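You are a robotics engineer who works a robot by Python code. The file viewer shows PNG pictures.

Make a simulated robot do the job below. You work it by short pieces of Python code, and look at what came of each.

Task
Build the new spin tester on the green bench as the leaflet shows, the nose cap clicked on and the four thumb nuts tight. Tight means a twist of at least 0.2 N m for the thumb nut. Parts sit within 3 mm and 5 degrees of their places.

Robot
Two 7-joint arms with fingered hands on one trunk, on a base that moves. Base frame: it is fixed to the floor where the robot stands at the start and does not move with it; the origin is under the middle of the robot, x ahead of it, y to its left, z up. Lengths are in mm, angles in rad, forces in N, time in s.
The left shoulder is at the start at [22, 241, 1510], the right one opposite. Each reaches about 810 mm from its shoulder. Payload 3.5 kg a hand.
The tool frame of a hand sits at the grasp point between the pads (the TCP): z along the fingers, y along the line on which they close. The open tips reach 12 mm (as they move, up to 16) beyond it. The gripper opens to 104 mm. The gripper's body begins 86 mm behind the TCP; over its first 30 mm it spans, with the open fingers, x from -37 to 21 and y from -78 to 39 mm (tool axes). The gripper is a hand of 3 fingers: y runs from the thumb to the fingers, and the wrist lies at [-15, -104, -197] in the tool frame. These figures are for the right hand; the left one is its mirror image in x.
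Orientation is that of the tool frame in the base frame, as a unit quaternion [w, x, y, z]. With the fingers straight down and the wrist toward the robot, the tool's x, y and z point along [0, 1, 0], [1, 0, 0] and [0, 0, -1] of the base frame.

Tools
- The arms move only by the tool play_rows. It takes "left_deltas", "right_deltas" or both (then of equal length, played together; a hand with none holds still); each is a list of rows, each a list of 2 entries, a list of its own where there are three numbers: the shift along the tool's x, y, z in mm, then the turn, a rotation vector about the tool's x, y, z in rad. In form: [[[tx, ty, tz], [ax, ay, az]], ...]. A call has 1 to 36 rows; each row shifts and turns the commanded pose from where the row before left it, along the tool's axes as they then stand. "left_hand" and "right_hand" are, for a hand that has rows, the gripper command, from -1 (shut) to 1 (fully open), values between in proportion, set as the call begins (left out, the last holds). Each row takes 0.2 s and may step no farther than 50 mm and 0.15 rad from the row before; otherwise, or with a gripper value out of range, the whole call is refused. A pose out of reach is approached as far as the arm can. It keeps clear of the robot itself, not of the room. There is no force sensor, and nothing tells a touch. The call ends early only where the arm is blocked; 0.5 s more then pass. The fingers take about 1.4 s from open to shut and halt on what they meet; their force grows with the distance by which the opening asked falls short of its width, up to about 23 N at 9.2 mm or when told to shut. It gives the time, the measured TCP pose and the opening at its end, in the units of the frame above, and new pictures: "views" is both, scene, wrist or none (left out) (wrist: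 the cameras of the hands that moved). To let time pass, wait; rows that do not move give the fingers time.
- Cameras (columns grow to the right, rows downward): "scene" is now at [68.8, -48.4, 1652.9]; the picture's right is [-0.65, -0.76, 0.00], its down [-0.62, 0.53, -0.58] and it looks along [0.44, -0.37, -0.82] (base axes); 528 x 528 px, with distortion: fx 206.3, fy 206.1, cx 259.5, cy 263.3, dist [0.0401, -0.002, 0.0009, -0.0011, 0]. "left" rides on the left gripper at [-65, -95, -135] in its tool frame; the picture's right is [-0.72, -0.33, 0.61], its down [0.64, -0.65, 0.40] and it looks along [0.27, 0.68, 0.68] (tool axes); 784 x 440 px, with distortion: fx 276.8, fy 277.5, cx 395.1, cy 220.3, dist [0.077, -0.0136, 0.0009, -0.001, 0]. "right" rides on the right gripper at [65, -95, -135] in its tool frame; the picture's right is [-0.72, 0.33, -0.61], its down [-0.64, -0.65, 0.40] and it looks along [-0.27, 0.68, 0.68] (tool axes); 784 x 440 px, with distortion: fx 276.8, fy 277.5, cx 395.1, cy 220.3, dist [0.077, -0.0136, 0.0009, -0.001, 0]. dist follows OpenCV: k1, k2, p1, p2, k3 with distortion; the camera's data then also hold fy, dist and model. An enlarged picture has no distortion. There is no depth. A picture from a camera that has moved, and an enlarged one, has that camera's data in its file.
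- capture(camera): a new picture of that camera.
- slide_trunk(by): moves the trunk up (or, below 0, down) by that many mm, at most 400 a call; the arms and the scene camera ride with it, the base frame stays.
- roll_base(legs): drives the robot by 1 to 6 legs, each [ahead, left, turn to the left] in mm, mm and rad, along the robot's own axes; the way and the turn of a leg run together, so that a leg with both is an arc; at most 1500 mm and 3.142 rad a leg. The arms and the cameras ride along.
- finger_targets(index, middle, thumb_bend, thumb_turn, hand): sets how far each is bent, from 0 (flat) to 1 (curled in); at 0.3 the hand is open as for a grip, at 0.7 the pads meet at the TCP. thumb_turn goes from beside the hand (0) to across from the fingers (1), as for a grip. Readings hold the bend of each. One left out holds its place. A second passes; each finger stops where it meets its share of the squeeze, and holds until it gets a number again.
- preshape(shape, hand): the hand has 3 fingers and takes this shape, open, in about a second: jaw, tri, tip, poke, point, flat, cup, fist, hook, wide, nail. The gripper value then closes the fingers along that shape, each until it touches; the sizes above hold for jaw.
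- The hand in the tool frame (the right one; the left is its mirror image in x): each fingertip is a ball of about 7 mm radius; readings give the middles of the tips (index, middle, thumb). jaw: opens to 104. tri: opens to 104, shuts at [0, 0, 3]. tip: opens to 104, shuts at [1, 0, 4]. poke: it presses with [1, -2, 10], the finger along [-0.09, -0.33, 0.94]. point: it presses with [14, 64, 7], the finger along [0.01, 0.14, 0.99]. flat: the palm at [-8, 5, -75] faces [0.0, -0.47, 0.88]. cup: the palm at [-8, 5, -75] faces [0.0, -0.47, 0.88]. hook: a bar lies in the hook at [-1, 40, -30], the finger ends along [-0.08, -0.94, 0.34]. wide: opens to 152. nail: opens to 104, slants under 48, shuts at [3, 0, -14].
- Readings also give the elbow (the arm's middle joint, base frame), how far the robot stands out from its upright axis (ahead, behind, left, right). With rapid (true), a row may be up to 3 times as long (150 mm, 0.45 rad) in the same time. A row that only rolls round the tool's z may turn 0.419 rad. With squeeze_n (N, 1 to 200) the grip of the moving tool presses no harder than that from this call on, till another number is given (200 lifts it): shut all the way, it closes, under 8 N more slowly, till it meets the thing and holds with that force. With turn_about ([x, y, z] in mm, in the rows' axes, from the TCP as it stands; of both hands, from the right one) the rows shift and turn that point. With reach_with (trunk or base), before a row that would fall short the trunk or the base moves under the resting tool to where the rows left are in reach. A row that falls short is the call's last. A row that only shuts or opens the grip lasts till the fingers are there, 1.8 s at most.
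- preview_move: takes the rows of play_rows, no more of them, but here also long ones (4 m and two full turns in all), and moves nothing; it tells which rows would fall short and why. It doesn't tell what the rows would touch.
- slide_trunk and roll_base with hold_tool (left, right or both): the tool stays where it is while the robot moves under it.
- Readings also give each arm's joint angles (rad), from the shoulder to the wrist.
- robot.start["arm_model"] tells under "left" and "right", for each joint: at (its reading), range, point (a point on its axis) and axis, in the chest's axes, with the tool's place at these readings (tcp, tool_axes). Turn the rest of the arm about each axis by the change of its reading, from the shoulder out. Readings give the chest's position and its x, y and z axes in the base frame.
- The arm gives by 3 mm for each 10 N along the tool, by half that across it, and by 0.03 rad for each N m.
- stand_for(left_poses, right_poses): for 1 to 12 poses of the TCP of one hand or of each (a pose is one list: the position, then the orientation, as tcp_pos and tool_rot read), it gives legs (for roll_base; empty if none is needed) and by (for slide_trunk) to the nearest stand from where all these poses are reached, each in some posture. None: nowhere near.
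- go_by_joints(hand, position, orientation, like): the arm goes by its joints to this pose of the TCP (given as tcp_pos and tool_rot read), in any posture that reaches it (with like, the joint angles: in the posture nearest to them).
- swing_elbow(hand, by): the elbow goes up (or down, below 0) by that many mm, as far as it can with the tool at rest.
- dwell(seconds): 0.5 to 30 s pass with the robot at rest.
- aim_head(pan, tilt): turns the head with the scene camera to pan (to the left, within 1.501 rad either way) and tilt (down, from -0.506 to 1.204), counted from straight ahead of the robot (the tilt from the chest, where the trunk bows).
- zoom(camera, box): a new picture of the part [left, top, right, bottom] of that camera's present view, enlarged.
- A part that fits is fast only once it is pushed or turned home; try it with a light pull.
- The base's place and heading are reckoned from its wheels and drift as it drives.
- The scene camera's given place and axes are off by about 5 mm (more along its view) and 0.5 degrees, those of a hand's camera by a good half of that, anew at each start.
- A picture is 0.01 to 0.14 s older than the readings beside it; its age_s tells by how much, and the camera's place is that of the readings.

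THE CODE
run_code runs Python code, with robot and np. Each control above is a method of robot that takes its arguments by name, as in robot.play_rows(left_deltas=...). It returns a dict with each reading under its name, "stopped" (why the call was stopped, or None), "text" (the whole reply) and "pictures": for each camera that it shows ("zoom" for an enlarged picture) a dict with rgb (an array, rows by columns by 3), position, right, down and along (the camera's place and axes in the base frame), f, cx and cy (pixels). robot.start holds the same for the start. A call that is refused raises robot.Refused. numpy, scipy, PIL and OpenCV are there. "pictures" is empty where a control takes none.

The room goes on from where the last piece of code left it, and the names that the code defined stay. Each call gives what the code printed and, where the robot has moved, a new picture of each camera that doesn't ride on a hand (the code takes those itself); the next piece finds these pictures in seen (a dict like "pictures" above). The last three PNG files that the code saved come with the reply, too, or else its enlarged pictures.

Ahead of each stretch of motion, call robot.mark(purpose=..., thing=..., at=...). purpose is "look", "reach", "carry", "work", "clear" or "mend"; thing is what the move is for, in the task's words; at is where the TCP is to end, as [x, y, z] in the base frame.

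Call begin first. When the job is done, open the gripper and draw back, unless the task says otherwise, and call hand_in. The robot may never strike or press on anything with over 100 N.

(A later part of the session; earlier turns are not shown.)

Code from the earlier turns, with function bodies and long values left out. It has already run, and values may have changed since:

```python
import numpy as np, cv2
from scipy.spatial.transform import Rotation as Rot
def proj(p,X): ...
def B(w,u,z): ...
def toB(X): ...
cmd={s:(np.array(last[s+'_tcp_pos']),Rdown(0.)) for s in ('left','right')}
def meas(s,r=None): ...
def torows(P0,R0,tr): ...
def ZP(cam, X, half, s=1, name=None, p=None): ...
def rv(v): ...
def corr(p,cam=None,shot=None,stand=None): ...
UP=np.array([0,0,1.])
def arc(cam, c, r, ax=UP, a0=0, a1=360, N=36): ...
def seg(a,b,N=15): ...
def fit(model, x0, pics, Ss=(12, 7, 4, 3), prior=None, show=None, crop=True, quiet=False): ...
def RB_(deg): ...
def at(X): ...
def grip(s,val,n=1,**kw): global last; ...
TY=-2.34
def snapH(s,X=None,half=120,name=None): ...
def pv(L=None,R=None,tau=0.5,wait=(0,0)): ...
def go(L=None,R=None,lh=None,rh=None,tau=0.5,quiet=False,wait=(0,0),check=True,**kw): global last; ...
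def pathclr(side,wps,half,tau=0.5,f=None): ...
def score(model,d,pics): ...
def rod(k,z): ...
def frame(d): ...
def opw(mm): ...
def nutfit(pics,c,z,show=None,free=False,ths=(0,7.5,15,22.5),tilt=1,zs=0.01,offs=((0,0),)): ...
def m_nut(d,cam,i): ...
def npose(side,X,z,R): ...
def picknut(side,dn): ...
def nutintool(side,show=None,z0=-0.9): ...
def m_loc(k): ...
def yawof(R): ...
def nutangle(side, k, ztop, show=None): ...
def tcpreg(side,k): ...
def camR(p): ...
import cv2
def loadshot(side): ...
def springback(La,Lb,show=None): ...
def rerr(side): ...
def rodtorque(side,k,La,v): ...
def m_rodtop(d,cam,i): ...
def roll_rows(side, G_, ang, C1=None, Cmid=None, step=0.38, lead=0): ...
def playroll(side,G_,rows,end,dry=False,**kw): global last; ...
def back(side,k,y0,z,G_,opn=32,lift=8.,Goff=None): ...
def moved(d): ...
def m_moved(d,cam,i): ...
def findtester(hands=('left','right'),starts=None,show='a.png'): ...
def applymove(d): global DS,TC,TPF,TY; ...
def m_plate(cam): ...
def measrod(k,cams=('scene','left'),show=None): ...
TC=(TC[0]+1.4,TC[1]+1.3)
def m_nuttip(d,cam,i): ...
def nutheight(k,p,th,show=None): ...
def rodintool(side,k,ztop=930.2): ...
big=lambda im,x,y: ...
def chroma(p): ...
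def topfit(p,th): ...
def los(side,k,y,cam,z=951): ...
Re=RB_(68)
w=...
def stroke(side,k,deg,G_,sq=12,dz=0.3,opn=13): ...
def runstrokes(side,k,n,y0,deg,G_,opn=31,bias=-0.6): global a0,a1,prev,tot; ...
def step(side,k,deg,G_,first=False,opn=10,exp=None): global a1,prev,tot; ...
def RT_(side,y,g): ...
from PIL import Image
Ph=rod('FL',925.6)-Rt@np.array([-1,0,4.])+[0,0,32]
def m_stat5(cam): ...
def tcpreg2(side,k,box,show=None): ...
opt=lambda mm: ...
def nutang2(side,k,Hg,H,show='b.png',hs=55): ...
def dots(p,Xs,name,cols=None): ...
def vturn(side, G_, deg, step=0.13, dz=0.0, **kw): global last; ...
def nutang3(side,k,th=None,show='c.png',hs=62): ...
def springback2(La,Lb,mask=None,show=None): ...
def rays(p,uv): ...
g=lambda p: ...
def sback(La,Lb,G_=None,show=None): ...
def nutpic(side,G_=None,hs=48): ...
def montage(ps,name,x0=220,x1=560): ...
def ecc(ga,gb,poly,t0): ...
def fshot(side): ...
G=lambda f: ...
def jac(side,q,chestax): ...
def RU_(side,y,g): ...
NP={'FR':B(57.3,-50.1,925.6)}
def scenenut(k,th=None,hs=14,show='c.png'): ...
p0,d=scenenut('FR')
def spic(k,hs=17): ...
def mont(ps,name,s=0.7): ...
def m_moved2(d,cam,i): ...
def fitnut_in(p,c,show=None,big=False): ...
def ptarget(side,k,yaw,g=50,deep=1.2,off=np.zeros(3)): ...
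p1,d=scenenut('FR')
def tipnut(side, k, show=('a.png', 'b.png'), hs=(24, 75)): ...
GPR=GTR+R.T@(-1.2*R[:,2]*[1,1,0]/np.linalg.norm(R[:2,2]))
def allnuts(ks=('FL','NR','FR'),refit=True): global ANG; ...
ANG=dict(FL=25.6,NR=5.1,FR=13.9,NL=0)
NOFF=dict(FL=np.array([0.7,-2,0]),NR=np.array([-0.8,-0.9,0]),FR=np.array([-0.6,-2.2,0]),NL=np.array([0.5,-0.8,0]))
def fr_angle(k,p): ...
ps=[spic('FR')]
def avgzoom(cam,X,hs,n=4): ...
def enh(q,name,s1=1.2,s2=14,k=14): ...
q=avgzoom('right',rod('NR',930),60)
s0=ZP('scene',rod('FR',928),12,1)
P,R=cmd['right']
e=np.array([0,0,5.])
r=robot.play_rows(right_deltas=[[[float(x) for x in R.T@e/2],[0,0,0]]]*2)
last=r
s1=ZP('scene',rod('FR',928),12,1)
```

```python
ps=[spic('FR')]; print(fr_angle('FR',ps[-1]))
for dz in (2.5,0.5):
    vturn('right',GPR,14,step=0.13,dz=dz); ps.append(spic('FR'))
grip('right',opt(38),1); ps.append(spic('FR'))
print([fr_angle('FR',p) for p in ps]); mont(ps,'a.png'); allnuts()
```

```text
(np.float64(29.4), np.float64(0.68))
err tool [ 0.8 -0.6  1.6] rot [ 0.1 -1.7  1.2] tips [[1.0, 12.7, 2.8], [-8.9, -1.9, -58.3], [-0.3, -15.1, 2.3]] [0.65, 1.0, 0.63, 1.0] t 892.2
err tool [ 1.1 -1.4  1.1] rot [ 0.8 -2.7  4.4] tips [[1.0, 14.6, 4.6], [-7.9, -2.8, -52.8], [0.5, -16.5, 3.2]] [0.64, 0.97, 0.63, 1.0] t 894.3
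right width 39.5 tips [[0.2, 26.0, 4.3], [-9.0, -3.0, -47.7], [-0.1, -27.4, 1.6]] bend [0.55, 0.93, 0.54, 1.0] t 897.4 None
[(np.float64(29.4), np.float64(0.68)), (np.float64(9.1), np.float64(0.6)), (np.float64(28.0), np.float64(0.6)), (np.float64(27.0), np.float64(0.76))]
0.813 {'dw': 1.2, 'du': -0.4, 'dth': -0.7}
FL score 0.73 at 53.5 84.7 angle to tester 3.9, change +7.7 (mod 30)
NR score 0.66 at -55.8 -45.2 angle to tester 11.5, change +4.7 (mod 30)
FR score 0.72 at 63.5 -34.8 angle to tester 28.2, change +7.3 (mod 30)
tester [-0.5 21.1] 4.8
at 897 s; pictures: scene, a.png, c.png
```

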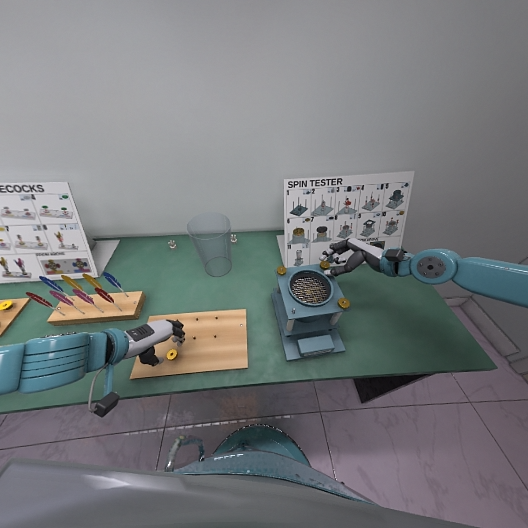

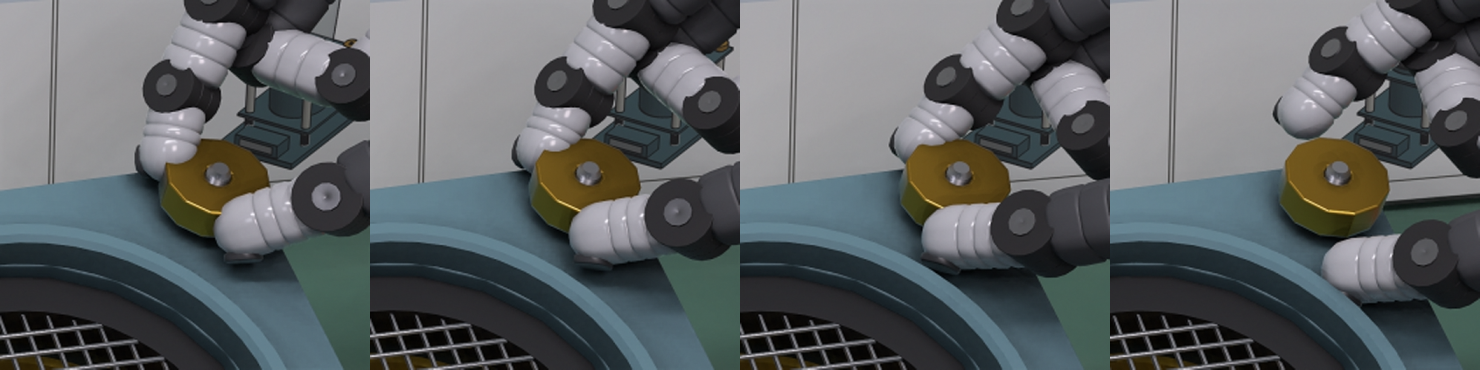

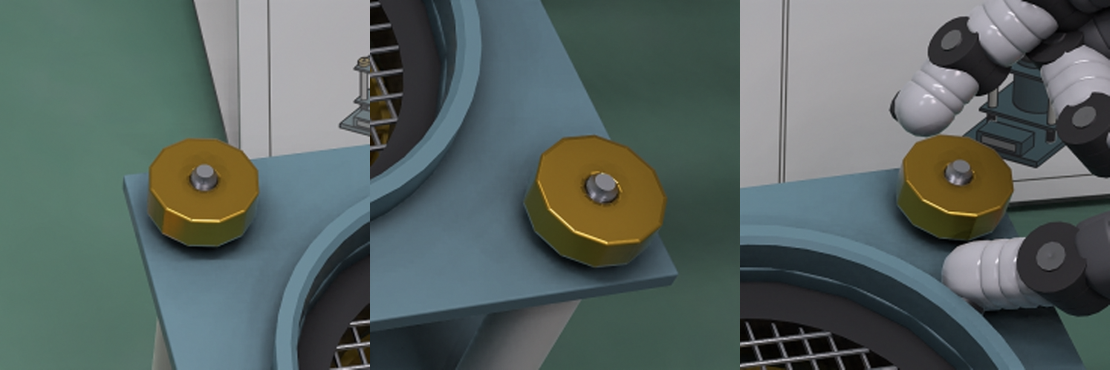

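```python
def inreach(side,poses):
    rows=torows(*cmd[side],poses); t=robot.preview_move(**{side+'_deltas':rows})['text']; return 'every row is in reach' in t,t
for g in (25,35,42,50):
    out=[]
    for y in range(30,120,10):
        ok,t=inreach('right',[ptarget('right','FR',yy,g=g) for yy in list(range(10,y,20))+[y]]); out.append((y,ok))
        if not ok: break
    print(g,out)
q=lambda P,R:[float(x) for x in P]+[float(x) for x in np.roll(Rot.from_matrix(R).as_quat(),1)]
print(robot.stand_for(right_poses=[q(*ptarget('right','FR',y,g=45)) for y in (95,50,0)])['text'])
```

```text
25 [(30, True), (40, True), (50, True), (60, True), (70, True), (80, True), (90, False)]
35 [(30, True), (40, True), (50, True), (60, True), (70, False)]
42 [(30, True), (40, True), (50, True), (60, False)]
50 [(30, True), (40, True), (50, False)]
legs: [[150.0, 75.0, 0.0]]
by: -100.0
at 897 s; pictures: scene
```

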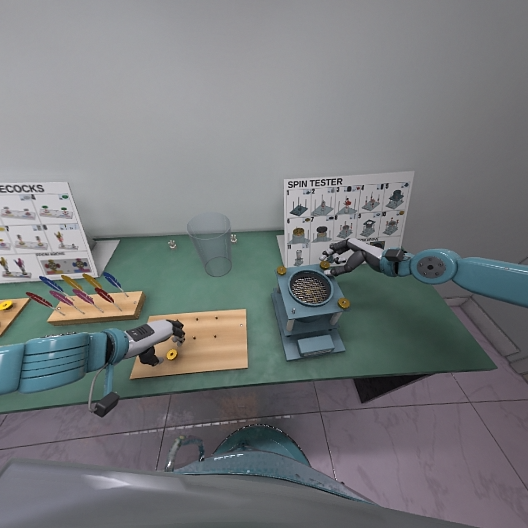

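```python
def protr(p,c,show=None):
    m=lambda d,cam,i:m_nut(dict(d,z=930.2,tw=0,tu=0),cam,i)[:-1]
    def m1(d,cam,i):
        cc,ea,eb,ax=frame(dict(d,z=930.2,tw=0,tu=0)); e=lambda k:np.cos(k*np.pi/6)*ea+np.sin(k*np.pi/6)*eb; v=cam-cc; a0=np.arctan2(v@eb,v@ea); j0=int(np.floor(a0/(np.pi/6))); out=[]
        for j in range(j0-6,j0+6):
            a,b=e(j)*.8+e(j+1)*.2,e(j)*.2+e(j+1)*.8
            if abs(j-j0)<=2: out.append(seg(cc+d['R']*a-ax*d['t'],cc+d['R']*b-ax*d['t'],8))
            elif abs(j-j0)>=4: out.append(seg(cc+d['R']*a-ax*0.35,cc+d['R']*b-ax*0.35,8))
        return out
    s_,w_,u_,th=fitnut_in(p,c,big=True); d=fit(m1,dict(w=w_,u=u_,th=th,R=13.,t=9.6),[p],Ss=(10,6,4,3),quiet=True,prior=dict(t=0.001))
    def m2(e,cam,i): return [arc(cam,B(d['w']+e['a'],d['u']+e['b'],930.2+e['h']),1.95,UP,0,345,40)]
    res=[(lambda e:(score(m2,e,[p]),e))(fit(m2,dict(a=0,b=0,h=h),[p],Ss=(8,5,3),quiet=True,prior=dict(a=0.01,b=0.01))) for h in (2.2,2.6,3.0,3.4)]
    s2,e=max(res,key=lambda x:x[0])
    if show: fit(lambda x,cam,i:m1(d,cam,i)+m2(x,cam,i),e,[p],Ss=(3,),quiet=True,prior=dict(a=0.01,b=0.01),show=show)
    return round(float(e['h']),2),round(float(s2),2),round(float(d['R']),2),round(float(d['th']%30),1)
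print('FR before',protr(p0,np.array([57.4,-50.9,0]),'a.png'))
print('FR t=877',protr(p1,np.array([63.5,-35,0])))
for k in ('FL','NR','FR'):
    for j in range(2): print(k,'now',protr(corr(ZP('scene',rod(k,927),14,2)),toB(NP[k]),'b.png' if k=='FR' else None))
print('FR, hand camera',protr(corr(ZP('right',NP['FR'],45,2)),toB(NP['FR'])+[-1.5,1.5,0],'c.png'))
```

```text
FR before (2.56, 0.77, 12.92, 25.9)
FR t=877 (2.6, 0.79, 12.93, 19.3)
FL now (2.79, 0.96, 12.89, 8.2)
FL now (2.78, 0.96, 12.89, 8.1)
NR now (2.43, 0.78, 12.91, 16.3)
NR now (2.42, 0.78, 12.91, 16.3)
FR now (2.76, 0.93, 12.89, 2.4)
FR now (2.75, 0.92, 12.89, 2.3)
FR, hand camera (2.63, 0.89, 12.82, 3.6)
at 897 s; pictures: a.png, b.png, c.png
```

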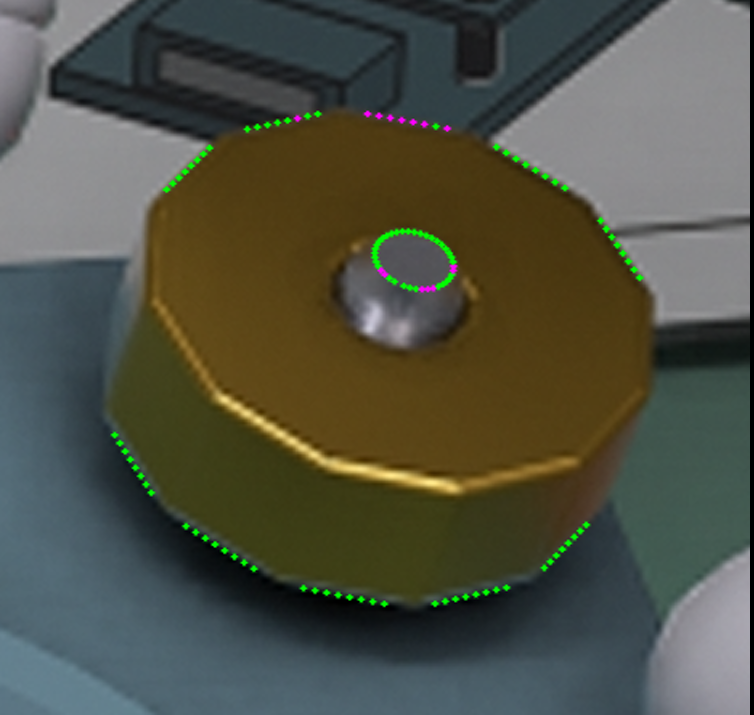

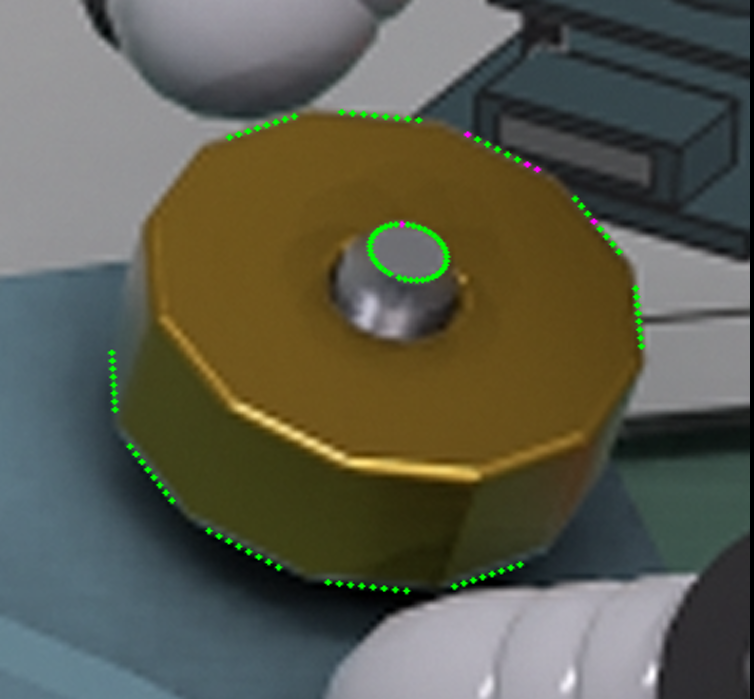

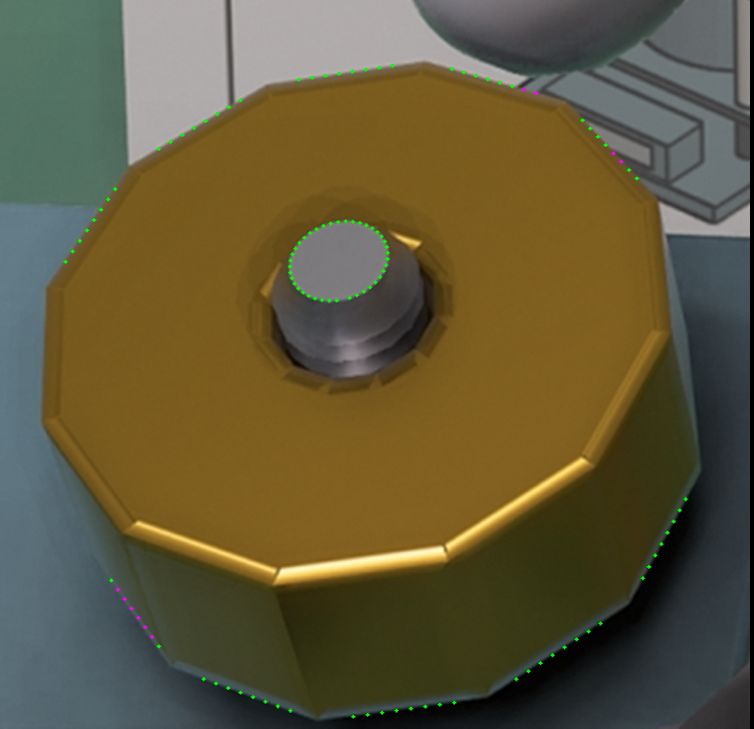

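```python
def pstroke(side,k,backdeg,parts,sq,opn,G_,dzb=0.,openw=36):
    vturn(side,G_,-backdeg,step=0.14,dz=dzb,**{side+'_hand':opt(openw)})
    grip(side,opt(opn),1,squeeze_n=sq); ps=[spic(k)]
    for a in parts:
        vturn(side,G_,a,step=0.14); ps.append(spic(k))
    grip(side,opt(openw),1); ps.append(spic(k))
    print('angles',[fr_angle(k,p) for p in ps]); mont(ps,'a.png',s=min(0.7,1500/528/len(ps)))
    print('protrusion',protr(corr(ZP('scene',rod(k,927),14,2)),toB(NP[k])))
print(yawof(cmd['right'][1]@rv([0,-np.radians(50),0])),toB(cmd['right'][0]))
pstroke('right','FR',45,(14,14,14),7,17,GPR,dzb=1.0)
```

```text
-4.0000000000000915 [ 63.5 -36.1 928.6]
err tool [ 2.   0.  -0.1] rot [0.7 3.3 6. ] tips [[0.2, 26.0, 4.3], [-8.2, -3.0, -47.6], [1.0, -26.2, 3.5]] [0.56, 0.93, 0.57, 1.0] t 899.2
right width 21.4 tips [[1.8, 13.1, 3.1], [-8.9, -1.4, -50.7], [1.7, -16.7, 1.7]] bend [0.66, 0.95, 0.61, 1.0] t 900.6 None
err tool [ 0.7 -1.3 -1.9] rot [3.1 1.  0.9] tips [[1.0, 14.4, 4.1], [-7.7, -2.9, -52.6], [-0.4, -16.2, 2.8]] [0.63, 0.97, 0.62, 1.0] t 903.9
err tool [ 1.8 -1.1 -2.3] rot [0.9 2.9 2.5] tips [[1.0, 14.4, 4.1], [-7.4, -3.1, -53.6], [-1.1, -15.1, 2.0]] [0.64, 0.97, 0.63, 1.0] t 906.0
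err tool [-2.2 -1.3 -5.7] rot [-1.1  3.4 -2.2] tips [[1.4, 16.2, 4.4], [-8.6, -3.1, -50.4], [0.0, -16.9, 3.0]] [0.62, 0.94, 0.62, 1.0] t 907.1
right width 39.3 tips [[0.5, 24.6, 4.8], [-8.0, -3.2, -47.0], [1.4, -25.9, 1.5]] bend [0.56, 0.93, 0.54, 1.0] t 910.0 None
angles [(np.float64(6.4), np.float64(0.7)), (np.float64(4.6), np.float64(0.71)), (np.float64(26.5), np.float64(0.68)), (np.float64(28.0), np.float64(0.36)), (np.float64(7.4), np.float64(0.39))]
protrusion (0.77, 0.07, 12.8, 10.9)
at 910 s; pictures: scene, a.png
```

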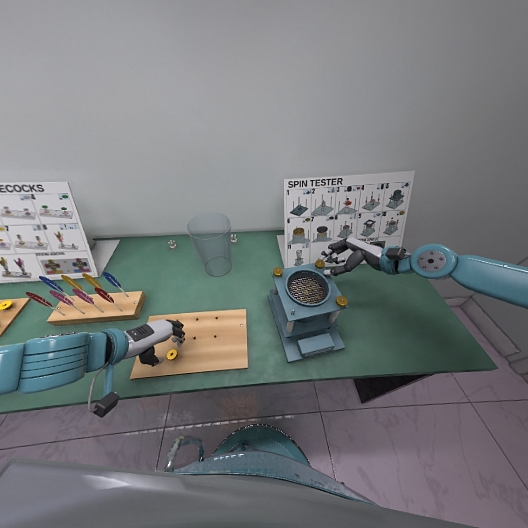

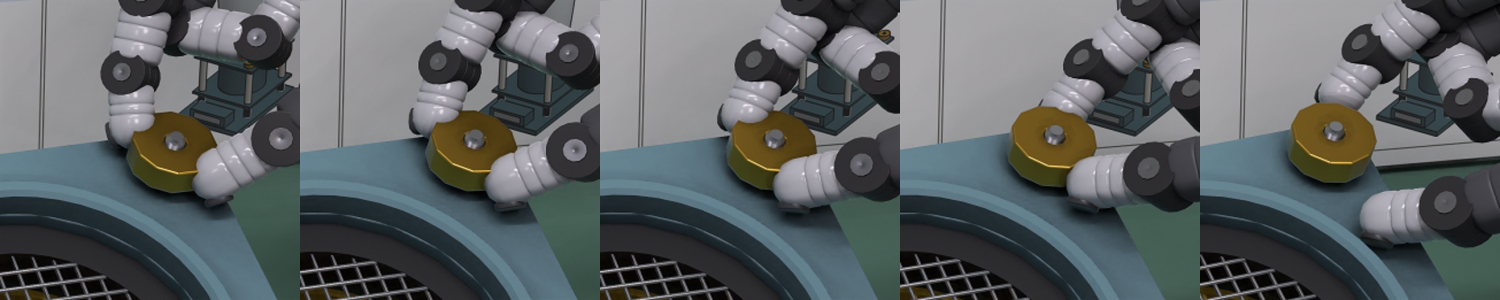

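```python
dm,ps_=findtester(hands=(),starts=[dict(dw=a,du=b,dth=c) for a in (-2,2) for b in (4,8,12) for c in (1,4)])
applymove(dict(dw=dm['dw']-0.3,du=dm['du']+0.25,dth=dm['dth'])); print(TC,TY)
def allnuts2(ks=('FL','NR','FR')):
    out={}
    for k in ks:
        p=corr(ZP('scene',rod(k,927),14,2)); c=toB(rod(k,0))+NOFF[k]; s_,w_,u_,th=fitnut_in(p,c,big=True); h=protr(p,np.array([w_,u_,0])); out[k]=(w_,u_,h[3],h[0],s_)
        if s_>0.5: NP[k]=B(w_,u_,925.3)
    y=np.degrees(np.arctan2(out['FR'][1]-out['NR'][1],out['FR'][0]-out['NR'][0])) if 'FR' in out and 'NR' in out else TY
    for k,v in out.items():
        a=(v[2]-y)%30; print(k,'at',v[0],v[1],'score',v[4],'angle to the rods %.1f (change %+.1f)'%(a,(a-ANG[k]+15)%30-15),'protrusion',v[3]); ANG[k]=a
    print('rods heading %.1f'%y)
ANG=dict(FL=8.15-5.0,NR=16.3-5.0,FR=2.35-5.0,NL=0); allnuts2()
```

```text
0.809 {'dw': 0.7, 'du': 6.9, 'dth': 4.5}
0.809 {'dw': 0.7, 'du': 6.9, 'dth': 4.5}
0.809 {'dw': 0.7, 'du': 6.9, 'dth': 4.5}
(np.float64(-0.11272954037112476), np.float64(28.245084440135958)) 9.306526067168726
FL at 49.0 95.9 score 0.67 angle to the rods 3.7 (change +0.5) protrusion 2.82
NR at -50.0 -41.8 score 0.66 angle to the rods 16.8 (change +5.5) protrusion 2.44
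FR at 68.1 -22.6 score 0.68 angle to the rods 0.7 (change +3.3) protrusion 2.75
rods heading 9.2
at 910 s; pictures: a.png
```

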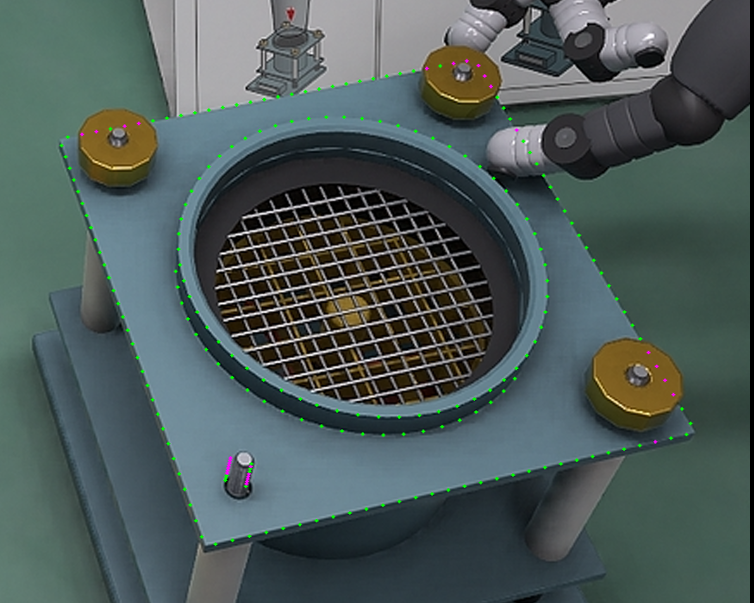

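```python
X=B(-96.5,378.8,797); pH=corr(snapH('left',X,60)); ps_=corr(ZP('scene',X,12,2))
dn=nutfit([pH],(-96.5,378.8),800.4,ths=(0,10,20),offs=[(a,b) for a in (-3,0,3) for b in (-3,0,3)],show='a.png')
ds=nutfit([ps_],(dn['w'],dn['u']),800.4,ths=(dn['th'],),offs=[(a,b) for a in (-2,0,2) for b in (-2,0,2)],show='b.png')
Pm_,Rm_=meas('left'); print('nut in tool',(Rm_.T@(B(dn['w'],dn['u'],800.4)-Pm_)).round(1), last['left_width'])
```

```text
0.594 {'w': -95.9, 'u': 380.1, 'z': 800.4, 'th': 1.5, 'tw': 0.5, 'tu': -0.4}
0.594 {'w': -95.9, 'u': 380.1, 'z': 800.4, 'th': 1.5, 'tw': 0.5, 'tu': -0.4}
0.594 {'w': -95.9, 'u': 380.1, 'z': 800.4, 'th': 1.5, 'tw': 0.5, 'tu': -0.4}
0.594 {'w': -96.0, 'u': 379.7, 'z': 800.4, 'th': 1.0, 'tw': -0.4, 'tu': -0.4}
0.543 {'w': -95.9, 'u': 379.4, 'z': 800.4, 'th': 0.9, 'tw': -0.5, 'tu': -0.1}
0.526 {'w': -95.9, 'u': 379.4, 'z': 800.4, 'th': 1.0, 'tw': -0.4, 'tu': -0.1}
nut in tool [ 2.6 -1.4 28.1] 37.7
at 910 s; pictures: a.png, b.png
```

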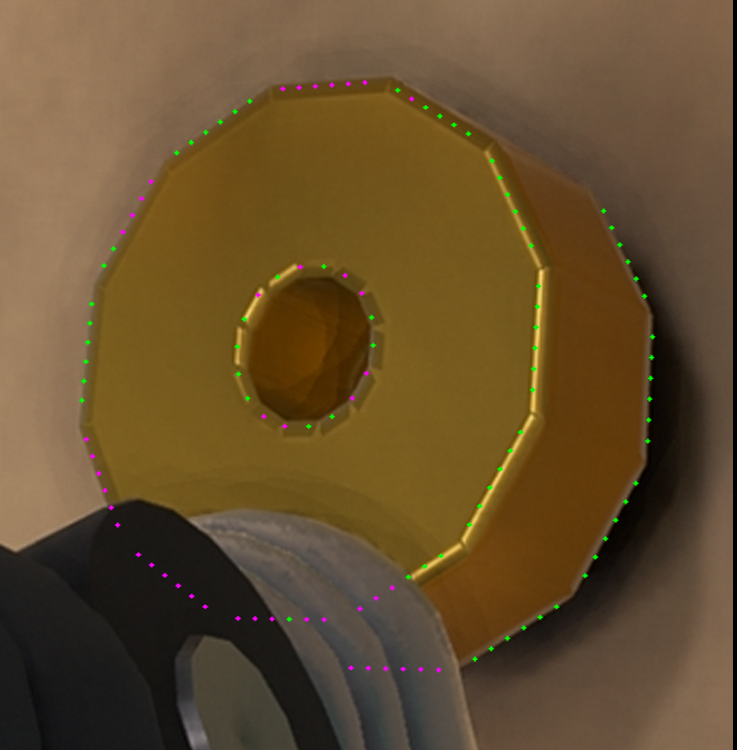

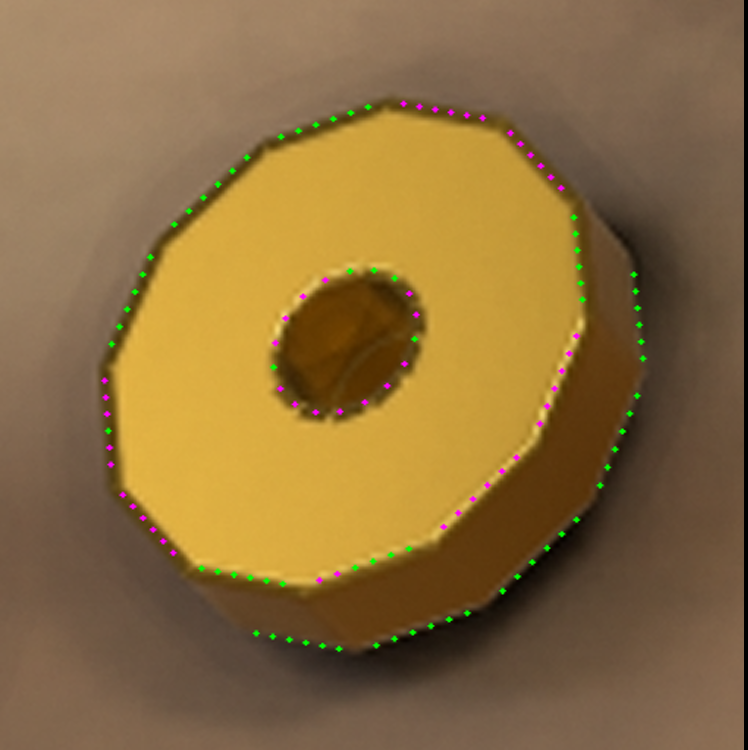

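```python
robot.mark(purpose='reach',thing='thumb nut (fourth)',at=at(npose('left',B(dn['w'],dn['u'],0),799,cmd['left'][1])))
picknut('left',dict(dn,z=799.6)); rerr('left')
dn2,p_=nutintool('left',show='a.png')
P,R=cmd['left']; Re=RB_(55); Ph=npose('left',rod('NL',0),951,Re)
w=[(P+[0,0,28],R,120),(B(-25,285,885),RB_(-38),220,0.7),(B(-30,190,975),RB_(5),220,0.7),(Ph+[0,0,26],RB_(47),220,0.7),(Ph,Re,70,0.7)]
ok=pv(w,None); pathclr('left',w,17)
NP['FR']=B(68.1,-22.6,925.0)
for y in (48,44,40,36):
    Pt,Rt=ptarget('right','FR',y,g=45,deep=1.5); print(y,end=' '); 
    if pv(None,[(Pt,Rt,30,0.6)],0.3): break
```

```text
move [ -0.1   0.5 -29.8]
4 rows: ['every row is in reach']
left width 5.4 tips [[-6.1, 5.4, 4.1], [12.6, 8.5, 5.1], [-3.2, -16.3, 2.8]] bend [0.71, 0.68, 0.64, 1.0] t 913.0 None
Traceback (most recent call last):
  File "code413", line 2, in <module>
    picknut('left',dict(dn,z=799.6)); rerr('left')
    ~~~~~~~^^^^^^^^^^^^^^^^^^^^^^^^^
  File "code231", line 8, in picknut
    assert 15<last[side+'_width']<30
           ^^^^^^^^^^^^^^^^^^^^^^^^^
AssertionError
at 913 s; pictures: scene
```

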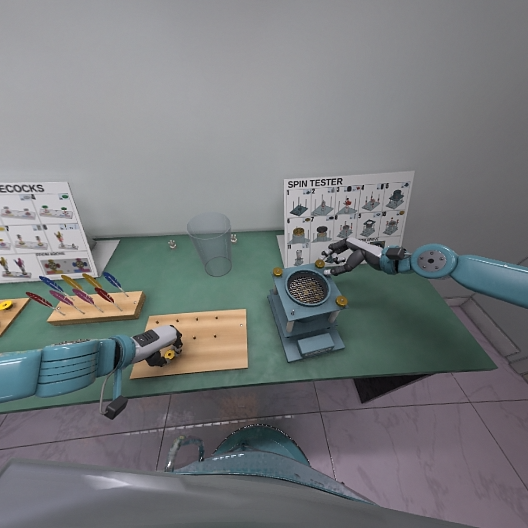

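```python
X=B(-96,380,797); snapH('left',X,90,'a.png'); ZP('scene',X,16,2,'b.png'); rerr('left')
```

```text
err tool [-0.  -0.  -2.8] rot [-2.7 -5.  -7.9] tips [[-6.1, 5.4, 4.1], [12.6, 8.5, 5.1], [-3.2, -16.3, 2.8]] [0.71, 0.68, 0.64, 1.0] t 913.0
at 913 s; pictures: a.png, b.png
```

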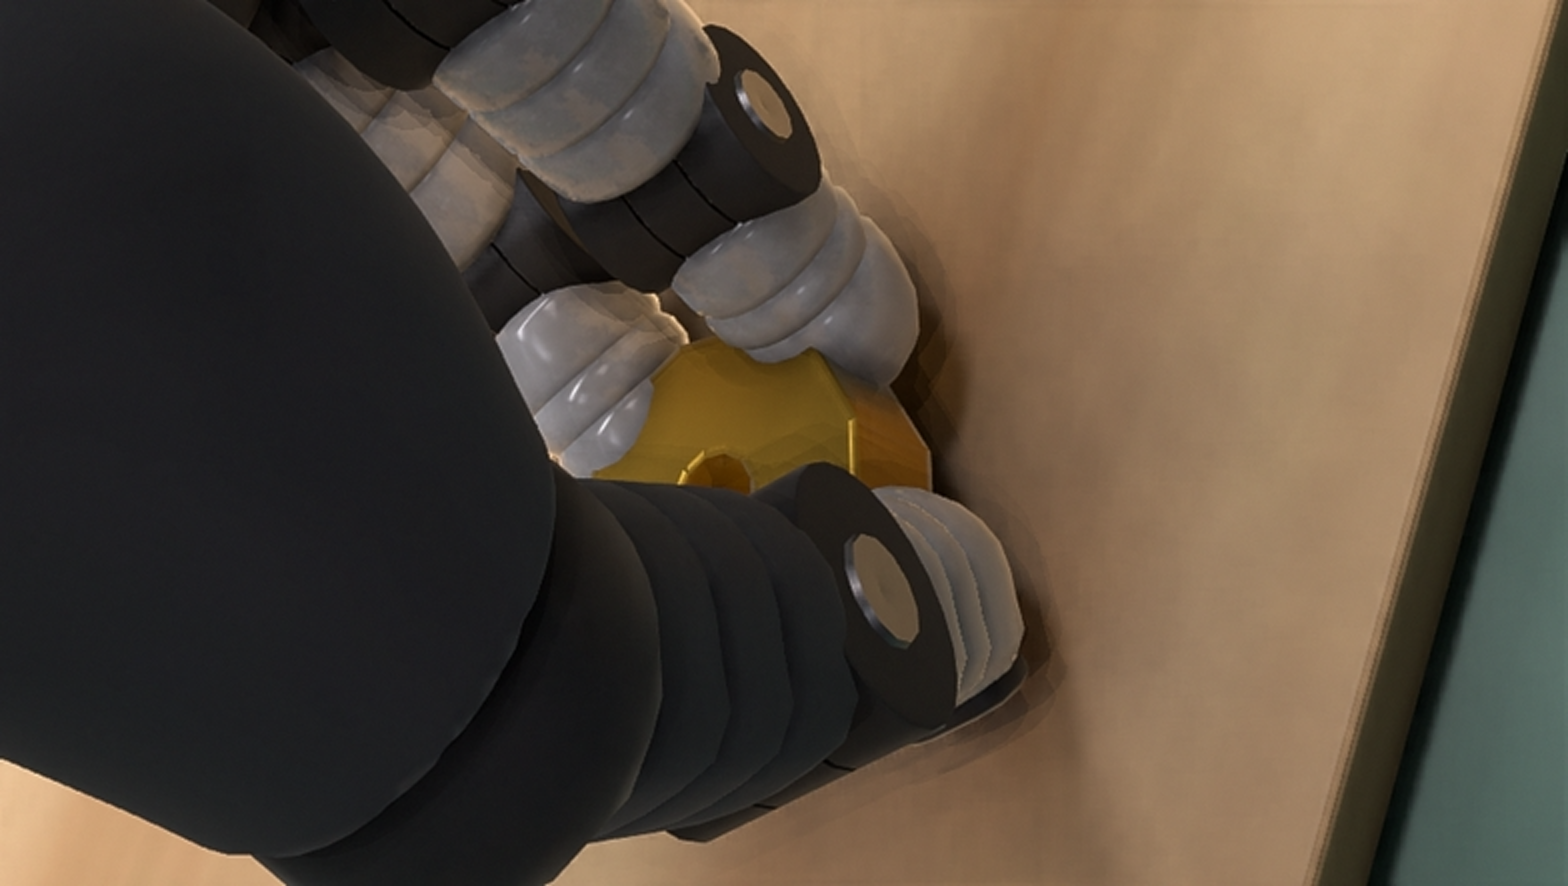

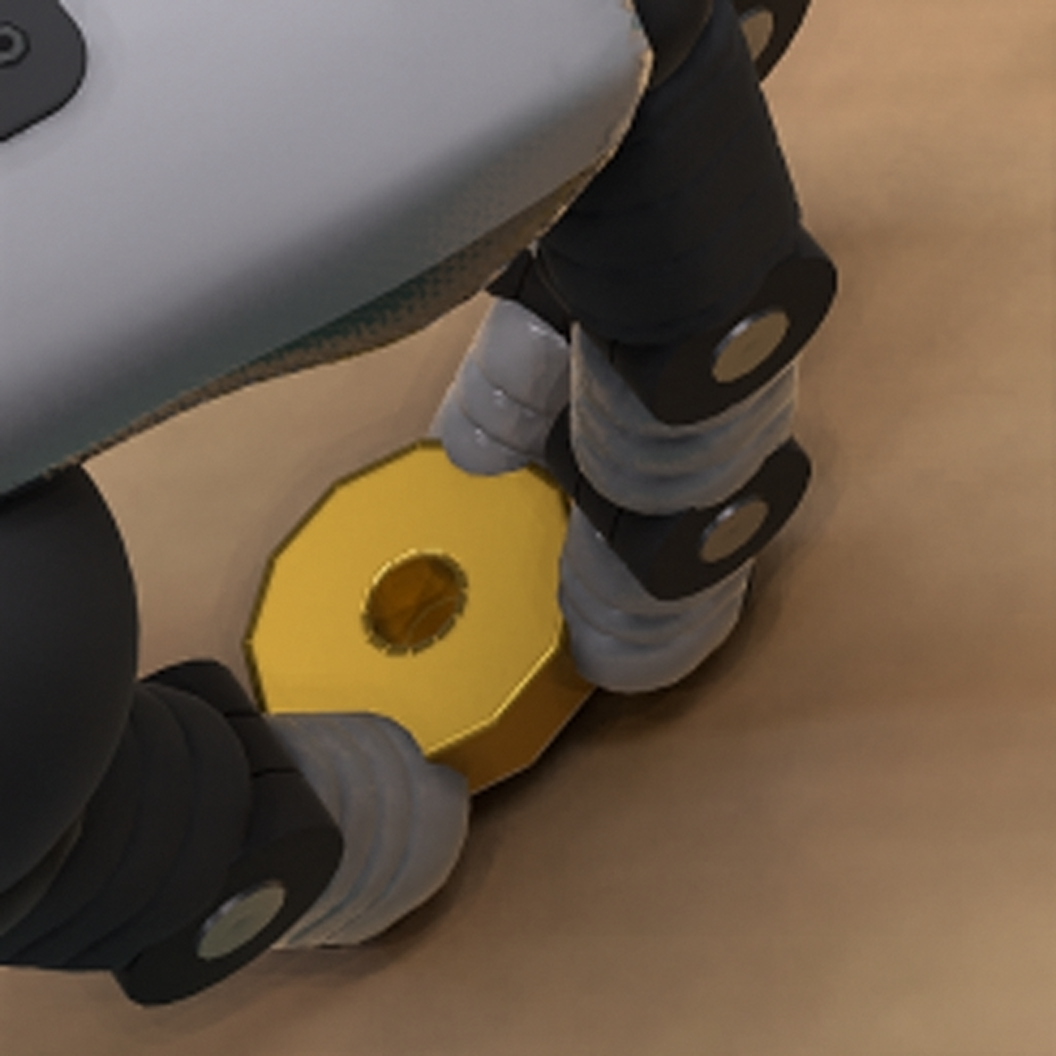

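```python
grip('left',opw(15),2,squeeze_n=10); rerr('left')
dn2,p_=nutintool('left',show='a.png'); ZP('scene',X,16,1,'b.png');
```

```text
left width 19.5 tips [[-5.5, 11.9, 3.6], [11.0, 15.3, 3.6], [-2.6, -21.8, 3.2]] bend [0.66, 0.64, 0.6, 1.0] t 914.6 None
err tool [ 0.2 -1.2 -2.5] rot [-3.8 -1.2 -6. ] tips [[-5.5, 11.9, 3.6], [11.0, 15.3, 3.6], [-2.6, -21.8, 3.2]] [0.66, 0.64, 0.6, 1.0] t 914.6
0.15 {'w': -99.1, 'u': 380.2, 'z': 803.4, 'th': 22.5, 'tw': -32.8, 'tu': 10.3}
0.143 {'w': -97.8, 'u': 380.5, 'z': 801.7, 'th': 20.7, 'tw': -7.1, 'tu': 41.0}
0.133 {'w': -96.7, 'u': 377.9, 'z': 800.0, 'th': -4.4, 'tw': 9.8, 'tu': 10.5}
nut in tool [ 1.4 -2.1 -2.7] [-0. -0. -1.] angle 22.5
at 915 s; pictures: scene, a.png, b.png
```

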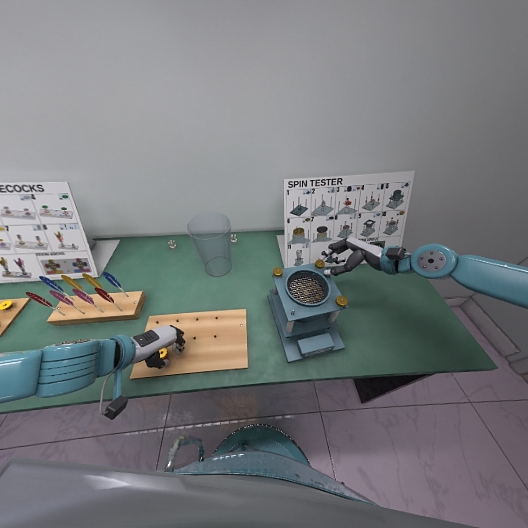

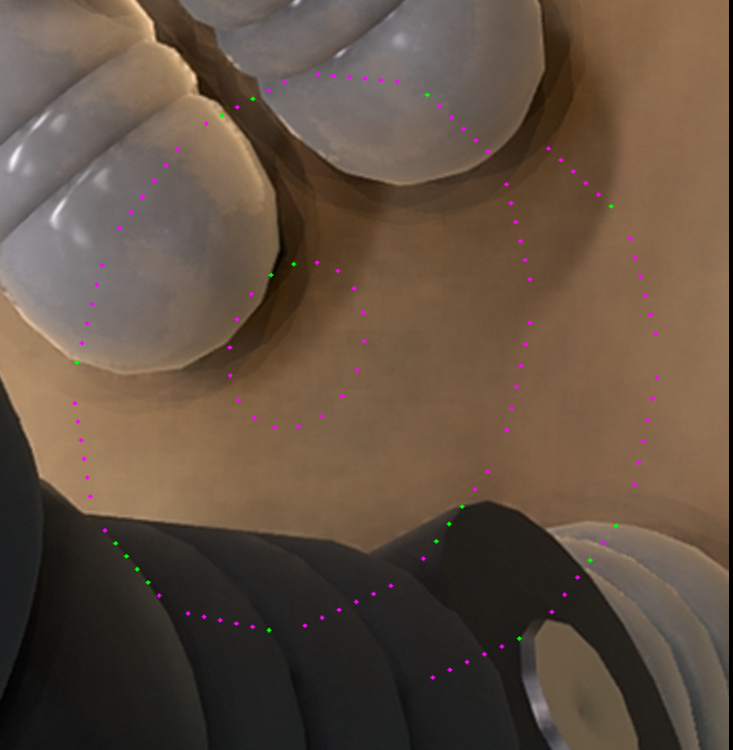

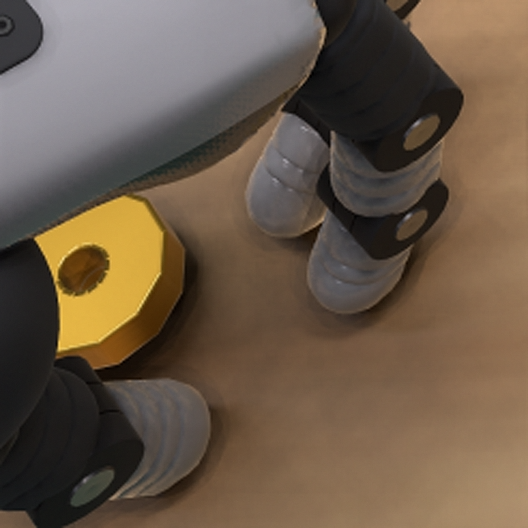

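```python
p=corr(ZP('scene',X,16,2)); r_=rays(p,np.array([[166.,540.]]))[0]; Xn=p['position']+r_*(800.4-p['position'][2])/r_[2]; print(toB(Xn))
P,R=cmd['left']; Pl=npose('left',Xn,826,R)
robot.mark(purpose='mend',thing='thumb nut (fourth)',at=at(npose('left',Xn,799,R)))
go([(P+[0,0,24],R,80),(Pl,R,70)],None,tau=0.3,lh=opw(27))
grip('left',opw(38),1)
pH=corr(snapH('left',Xn,60)); ps_=corr(ZP('scene',Xn,12,2)); c=toB(Xn)
dn=nutfit([pH],c,800.4,ths=(0,10,20),offs=[(a,b) for a in (-3,0,3) for b in (-3,0,3)],show='a.png')
ds=nutfit([ps_],(dn['w'],dn['u']),800.4,ths=(dn['th'],),offs=[(a,b) for a in (-2,0,2) for b in (-2,0,2)],show='b.png')
Pm_,Rm_=meas('left'); print('nut in tool',(Rm_.T@(B(dn['w'],dn['u'],800.4)-Pm_)).round(1), last['left_width'])
```

```text
[-90.5 405.2 800.4]
5 rows: ['every row is in reach']
left P [ 510.3 -277.6  826.4] B [-90.7 403.1 826.4] err [0.8 0.1 0.4] rot mrad [-1.3 -2.5 -3.5] w 25.0 q [0.53, 1.49, -1.24, 2.38, 0.28, -0.6, 0.92]
t 916.1 stopped None [] chest [147.0, -406.4, 1212.3]
left width 35.8 tips [[-5.5, 26.1, 4.3], [11.6, 26.1, 4.1], [-0.1, -27.3, 2.8]] bend [0.55, 0.55, 0.56, 1.0] t 916.9 None
0.607 {'w': -90.1, 'u': 406.3, 'z': 800.4, 'th': -6.7, 'tw': 0.6, 'tu': 0.3}
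0.594 {'w': -90.1, 'u': 406.4, 'z': 800.4, 'th': 23.3, 'tw': 0.4, 'tu': -0.0}
0.582 {'w': -90.1, 'u': 406.4, 'z': 800.4, 'th': -6.7, 'tw': 0.4, 'tu': -0.0}
0.594 {'w': -90.0, 'u': 405.1, 'z': 800.4, 'th': -6.7, 'tw': -0.2, 'tu': 0.2}
0.594 {'w': -90.0, 'u': 405.1, 'z': 800.4, 'th': -6.7, 'tw': -0.1, 'tu': 0.2}
0.594 {'w': -90.0, 'u': 405.1, 'z': 800.4, 'th': -6.6, 'tw': -0.1, 'tu': 0.2}
nut in tool [ 3.  -1.6 26.1] 35.8
at 917 s; pictures: scene, a.png, b.png
```

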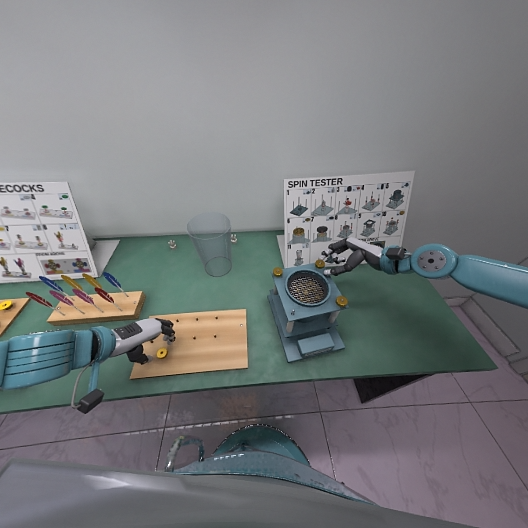

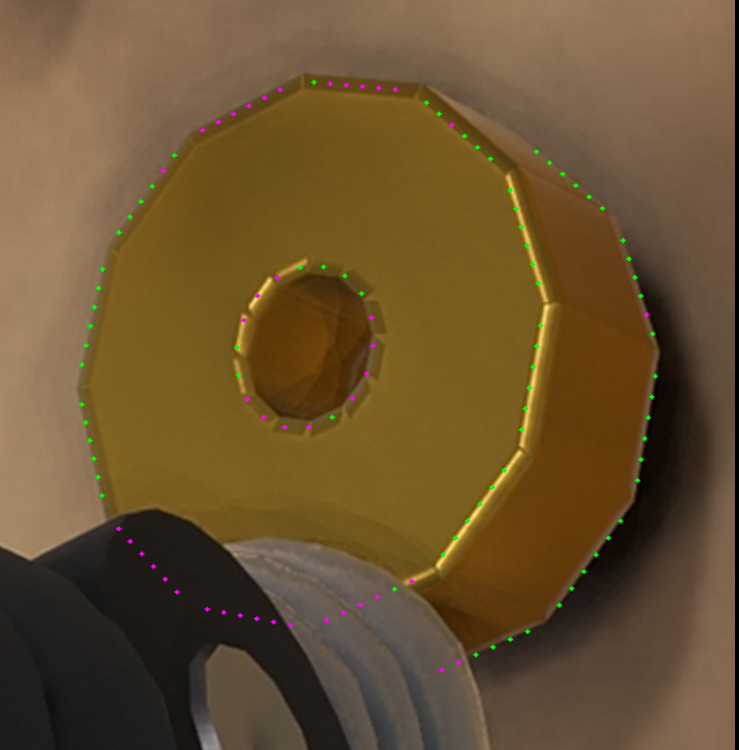

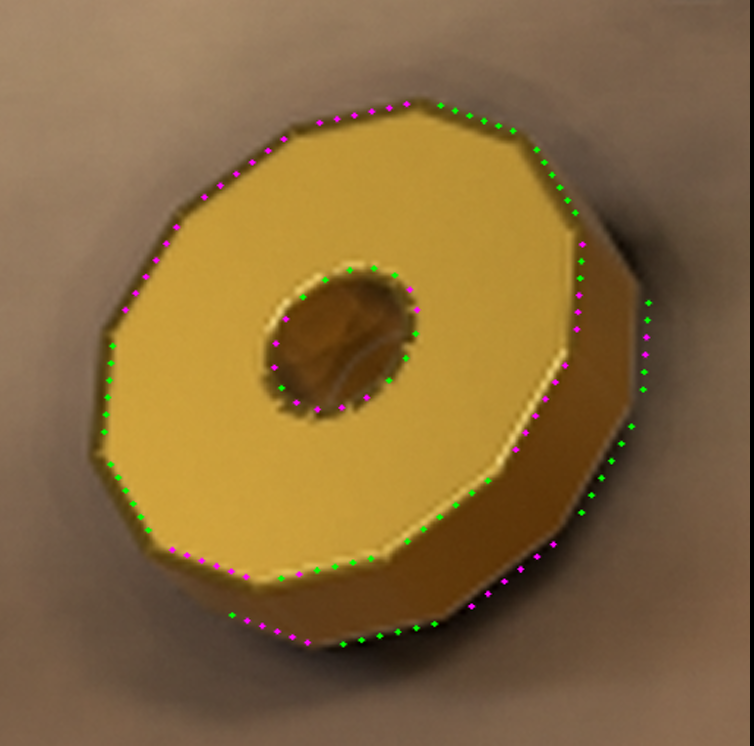

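```python
Pm_,Rm_=meas('left'); Pc,Rc=cmd['left']
e=np.r_[B(dn['w'],dn['u'],0)[:2],799.2]-Rm_@np.array([1.7,-0.8,0])-Pm_; print(e.round(1))
go([(Pc+e+[0,0,10],Rc,80),(Pc+e,Rc,40)],None,tau=0.3,quiet=True); rerr('left')
grip('left',opw(14),3,squeeze_n=10); rerr('left')
dn2,p_=nutintool('left',show='a.png'); ZP('scene',Xn,16,1,'b.png');
```

```text
[  0.7   1.3 -27.3]
4 rows: ['every row is in reach']
err tool [ 2.1  0.1 -2.7] rot [-3.4 -9.4 -1.5] tips [[-5.5, 26.1, 4.3], [10.9, 23.0, 3.2], [-0.1, -27.3, 2.8]] [0.55, 0.58, 0.56, 1.0] t 918.2
left width 21.3 tips [[-5.6, 16.1, 3.0], [11.0, 14.9, 2.2], [0.2, -10.8, 1.7]] bend [0.63, 0.64, 0.63, 1.0] t 919.8 None
err tool [-0.4  0.2 -5.8] rot [-3.2 -3.1 -3.5] tips [[-5.6, 16.1, 3.0], [11.0, 14.9, 2.2], [0.2, -10.8, 1.7]] [0.63, 0.64, 0.63, 1.0] t 919.8
0.213 {'w': -87.7, 'u': 407.0, 'z': 804.8, 'th': 15.4, 'tw': 26.6, 'tu': 47.8}
0.204 {'w': -86.3, 'u': 407.2, 'z': 803.1, 'th': 5.6, 'tw': 3.2, 'tu': -12.9}
0.191 {'w': -89.3, 'u': 408.4, 'z': 804.9, 'th': 22.3, 'tw': 52.5, 'tu': 43.9}
nut in tool [ 4.8  0.6 -0.3] [ 0.1 -0.  -1. ] angle 15.4
at 920 s; pictures: scene, a.png, b.png
```

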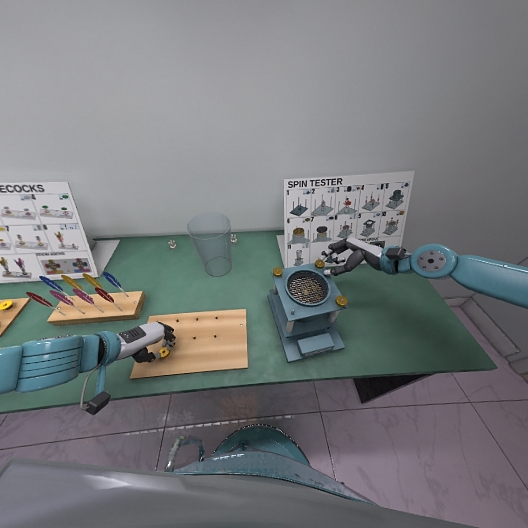

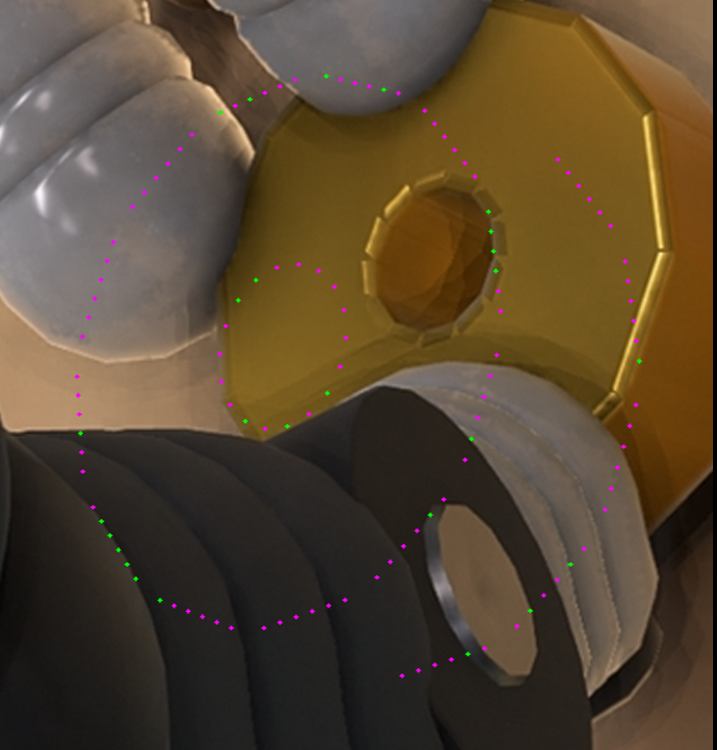

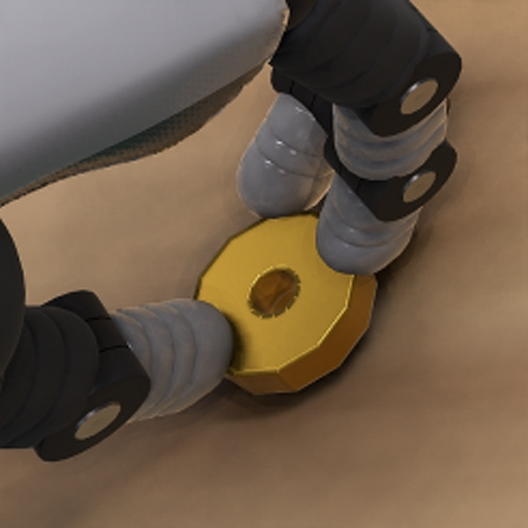

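```python
p=corr(ZP('scene',B(-60,390,790),45,2)); im=p['rgb'].copy()
for w_ in range(-120,1,20):
    for u_ in range(320,461,20):
        u,v=proj(p,B(w_,u_,799.6))[0]; cv2.circle(im,(int(u),int(v)),2,(255,0,0),-1)
        if w_%40==0 and u_%40==0: cv2.putText(im,'%d,%d'%(w_,u_),(int(u)+3,int(v)-3),0,0.45,(0,0,255),1)
Image.fromarray(im).save('a.png'); snapH('left',Xn,150,'b.png');
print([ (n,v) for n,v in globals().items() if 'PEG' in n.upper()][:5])
```

```text
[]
at 920 s; pictures: a.png, b.png
```

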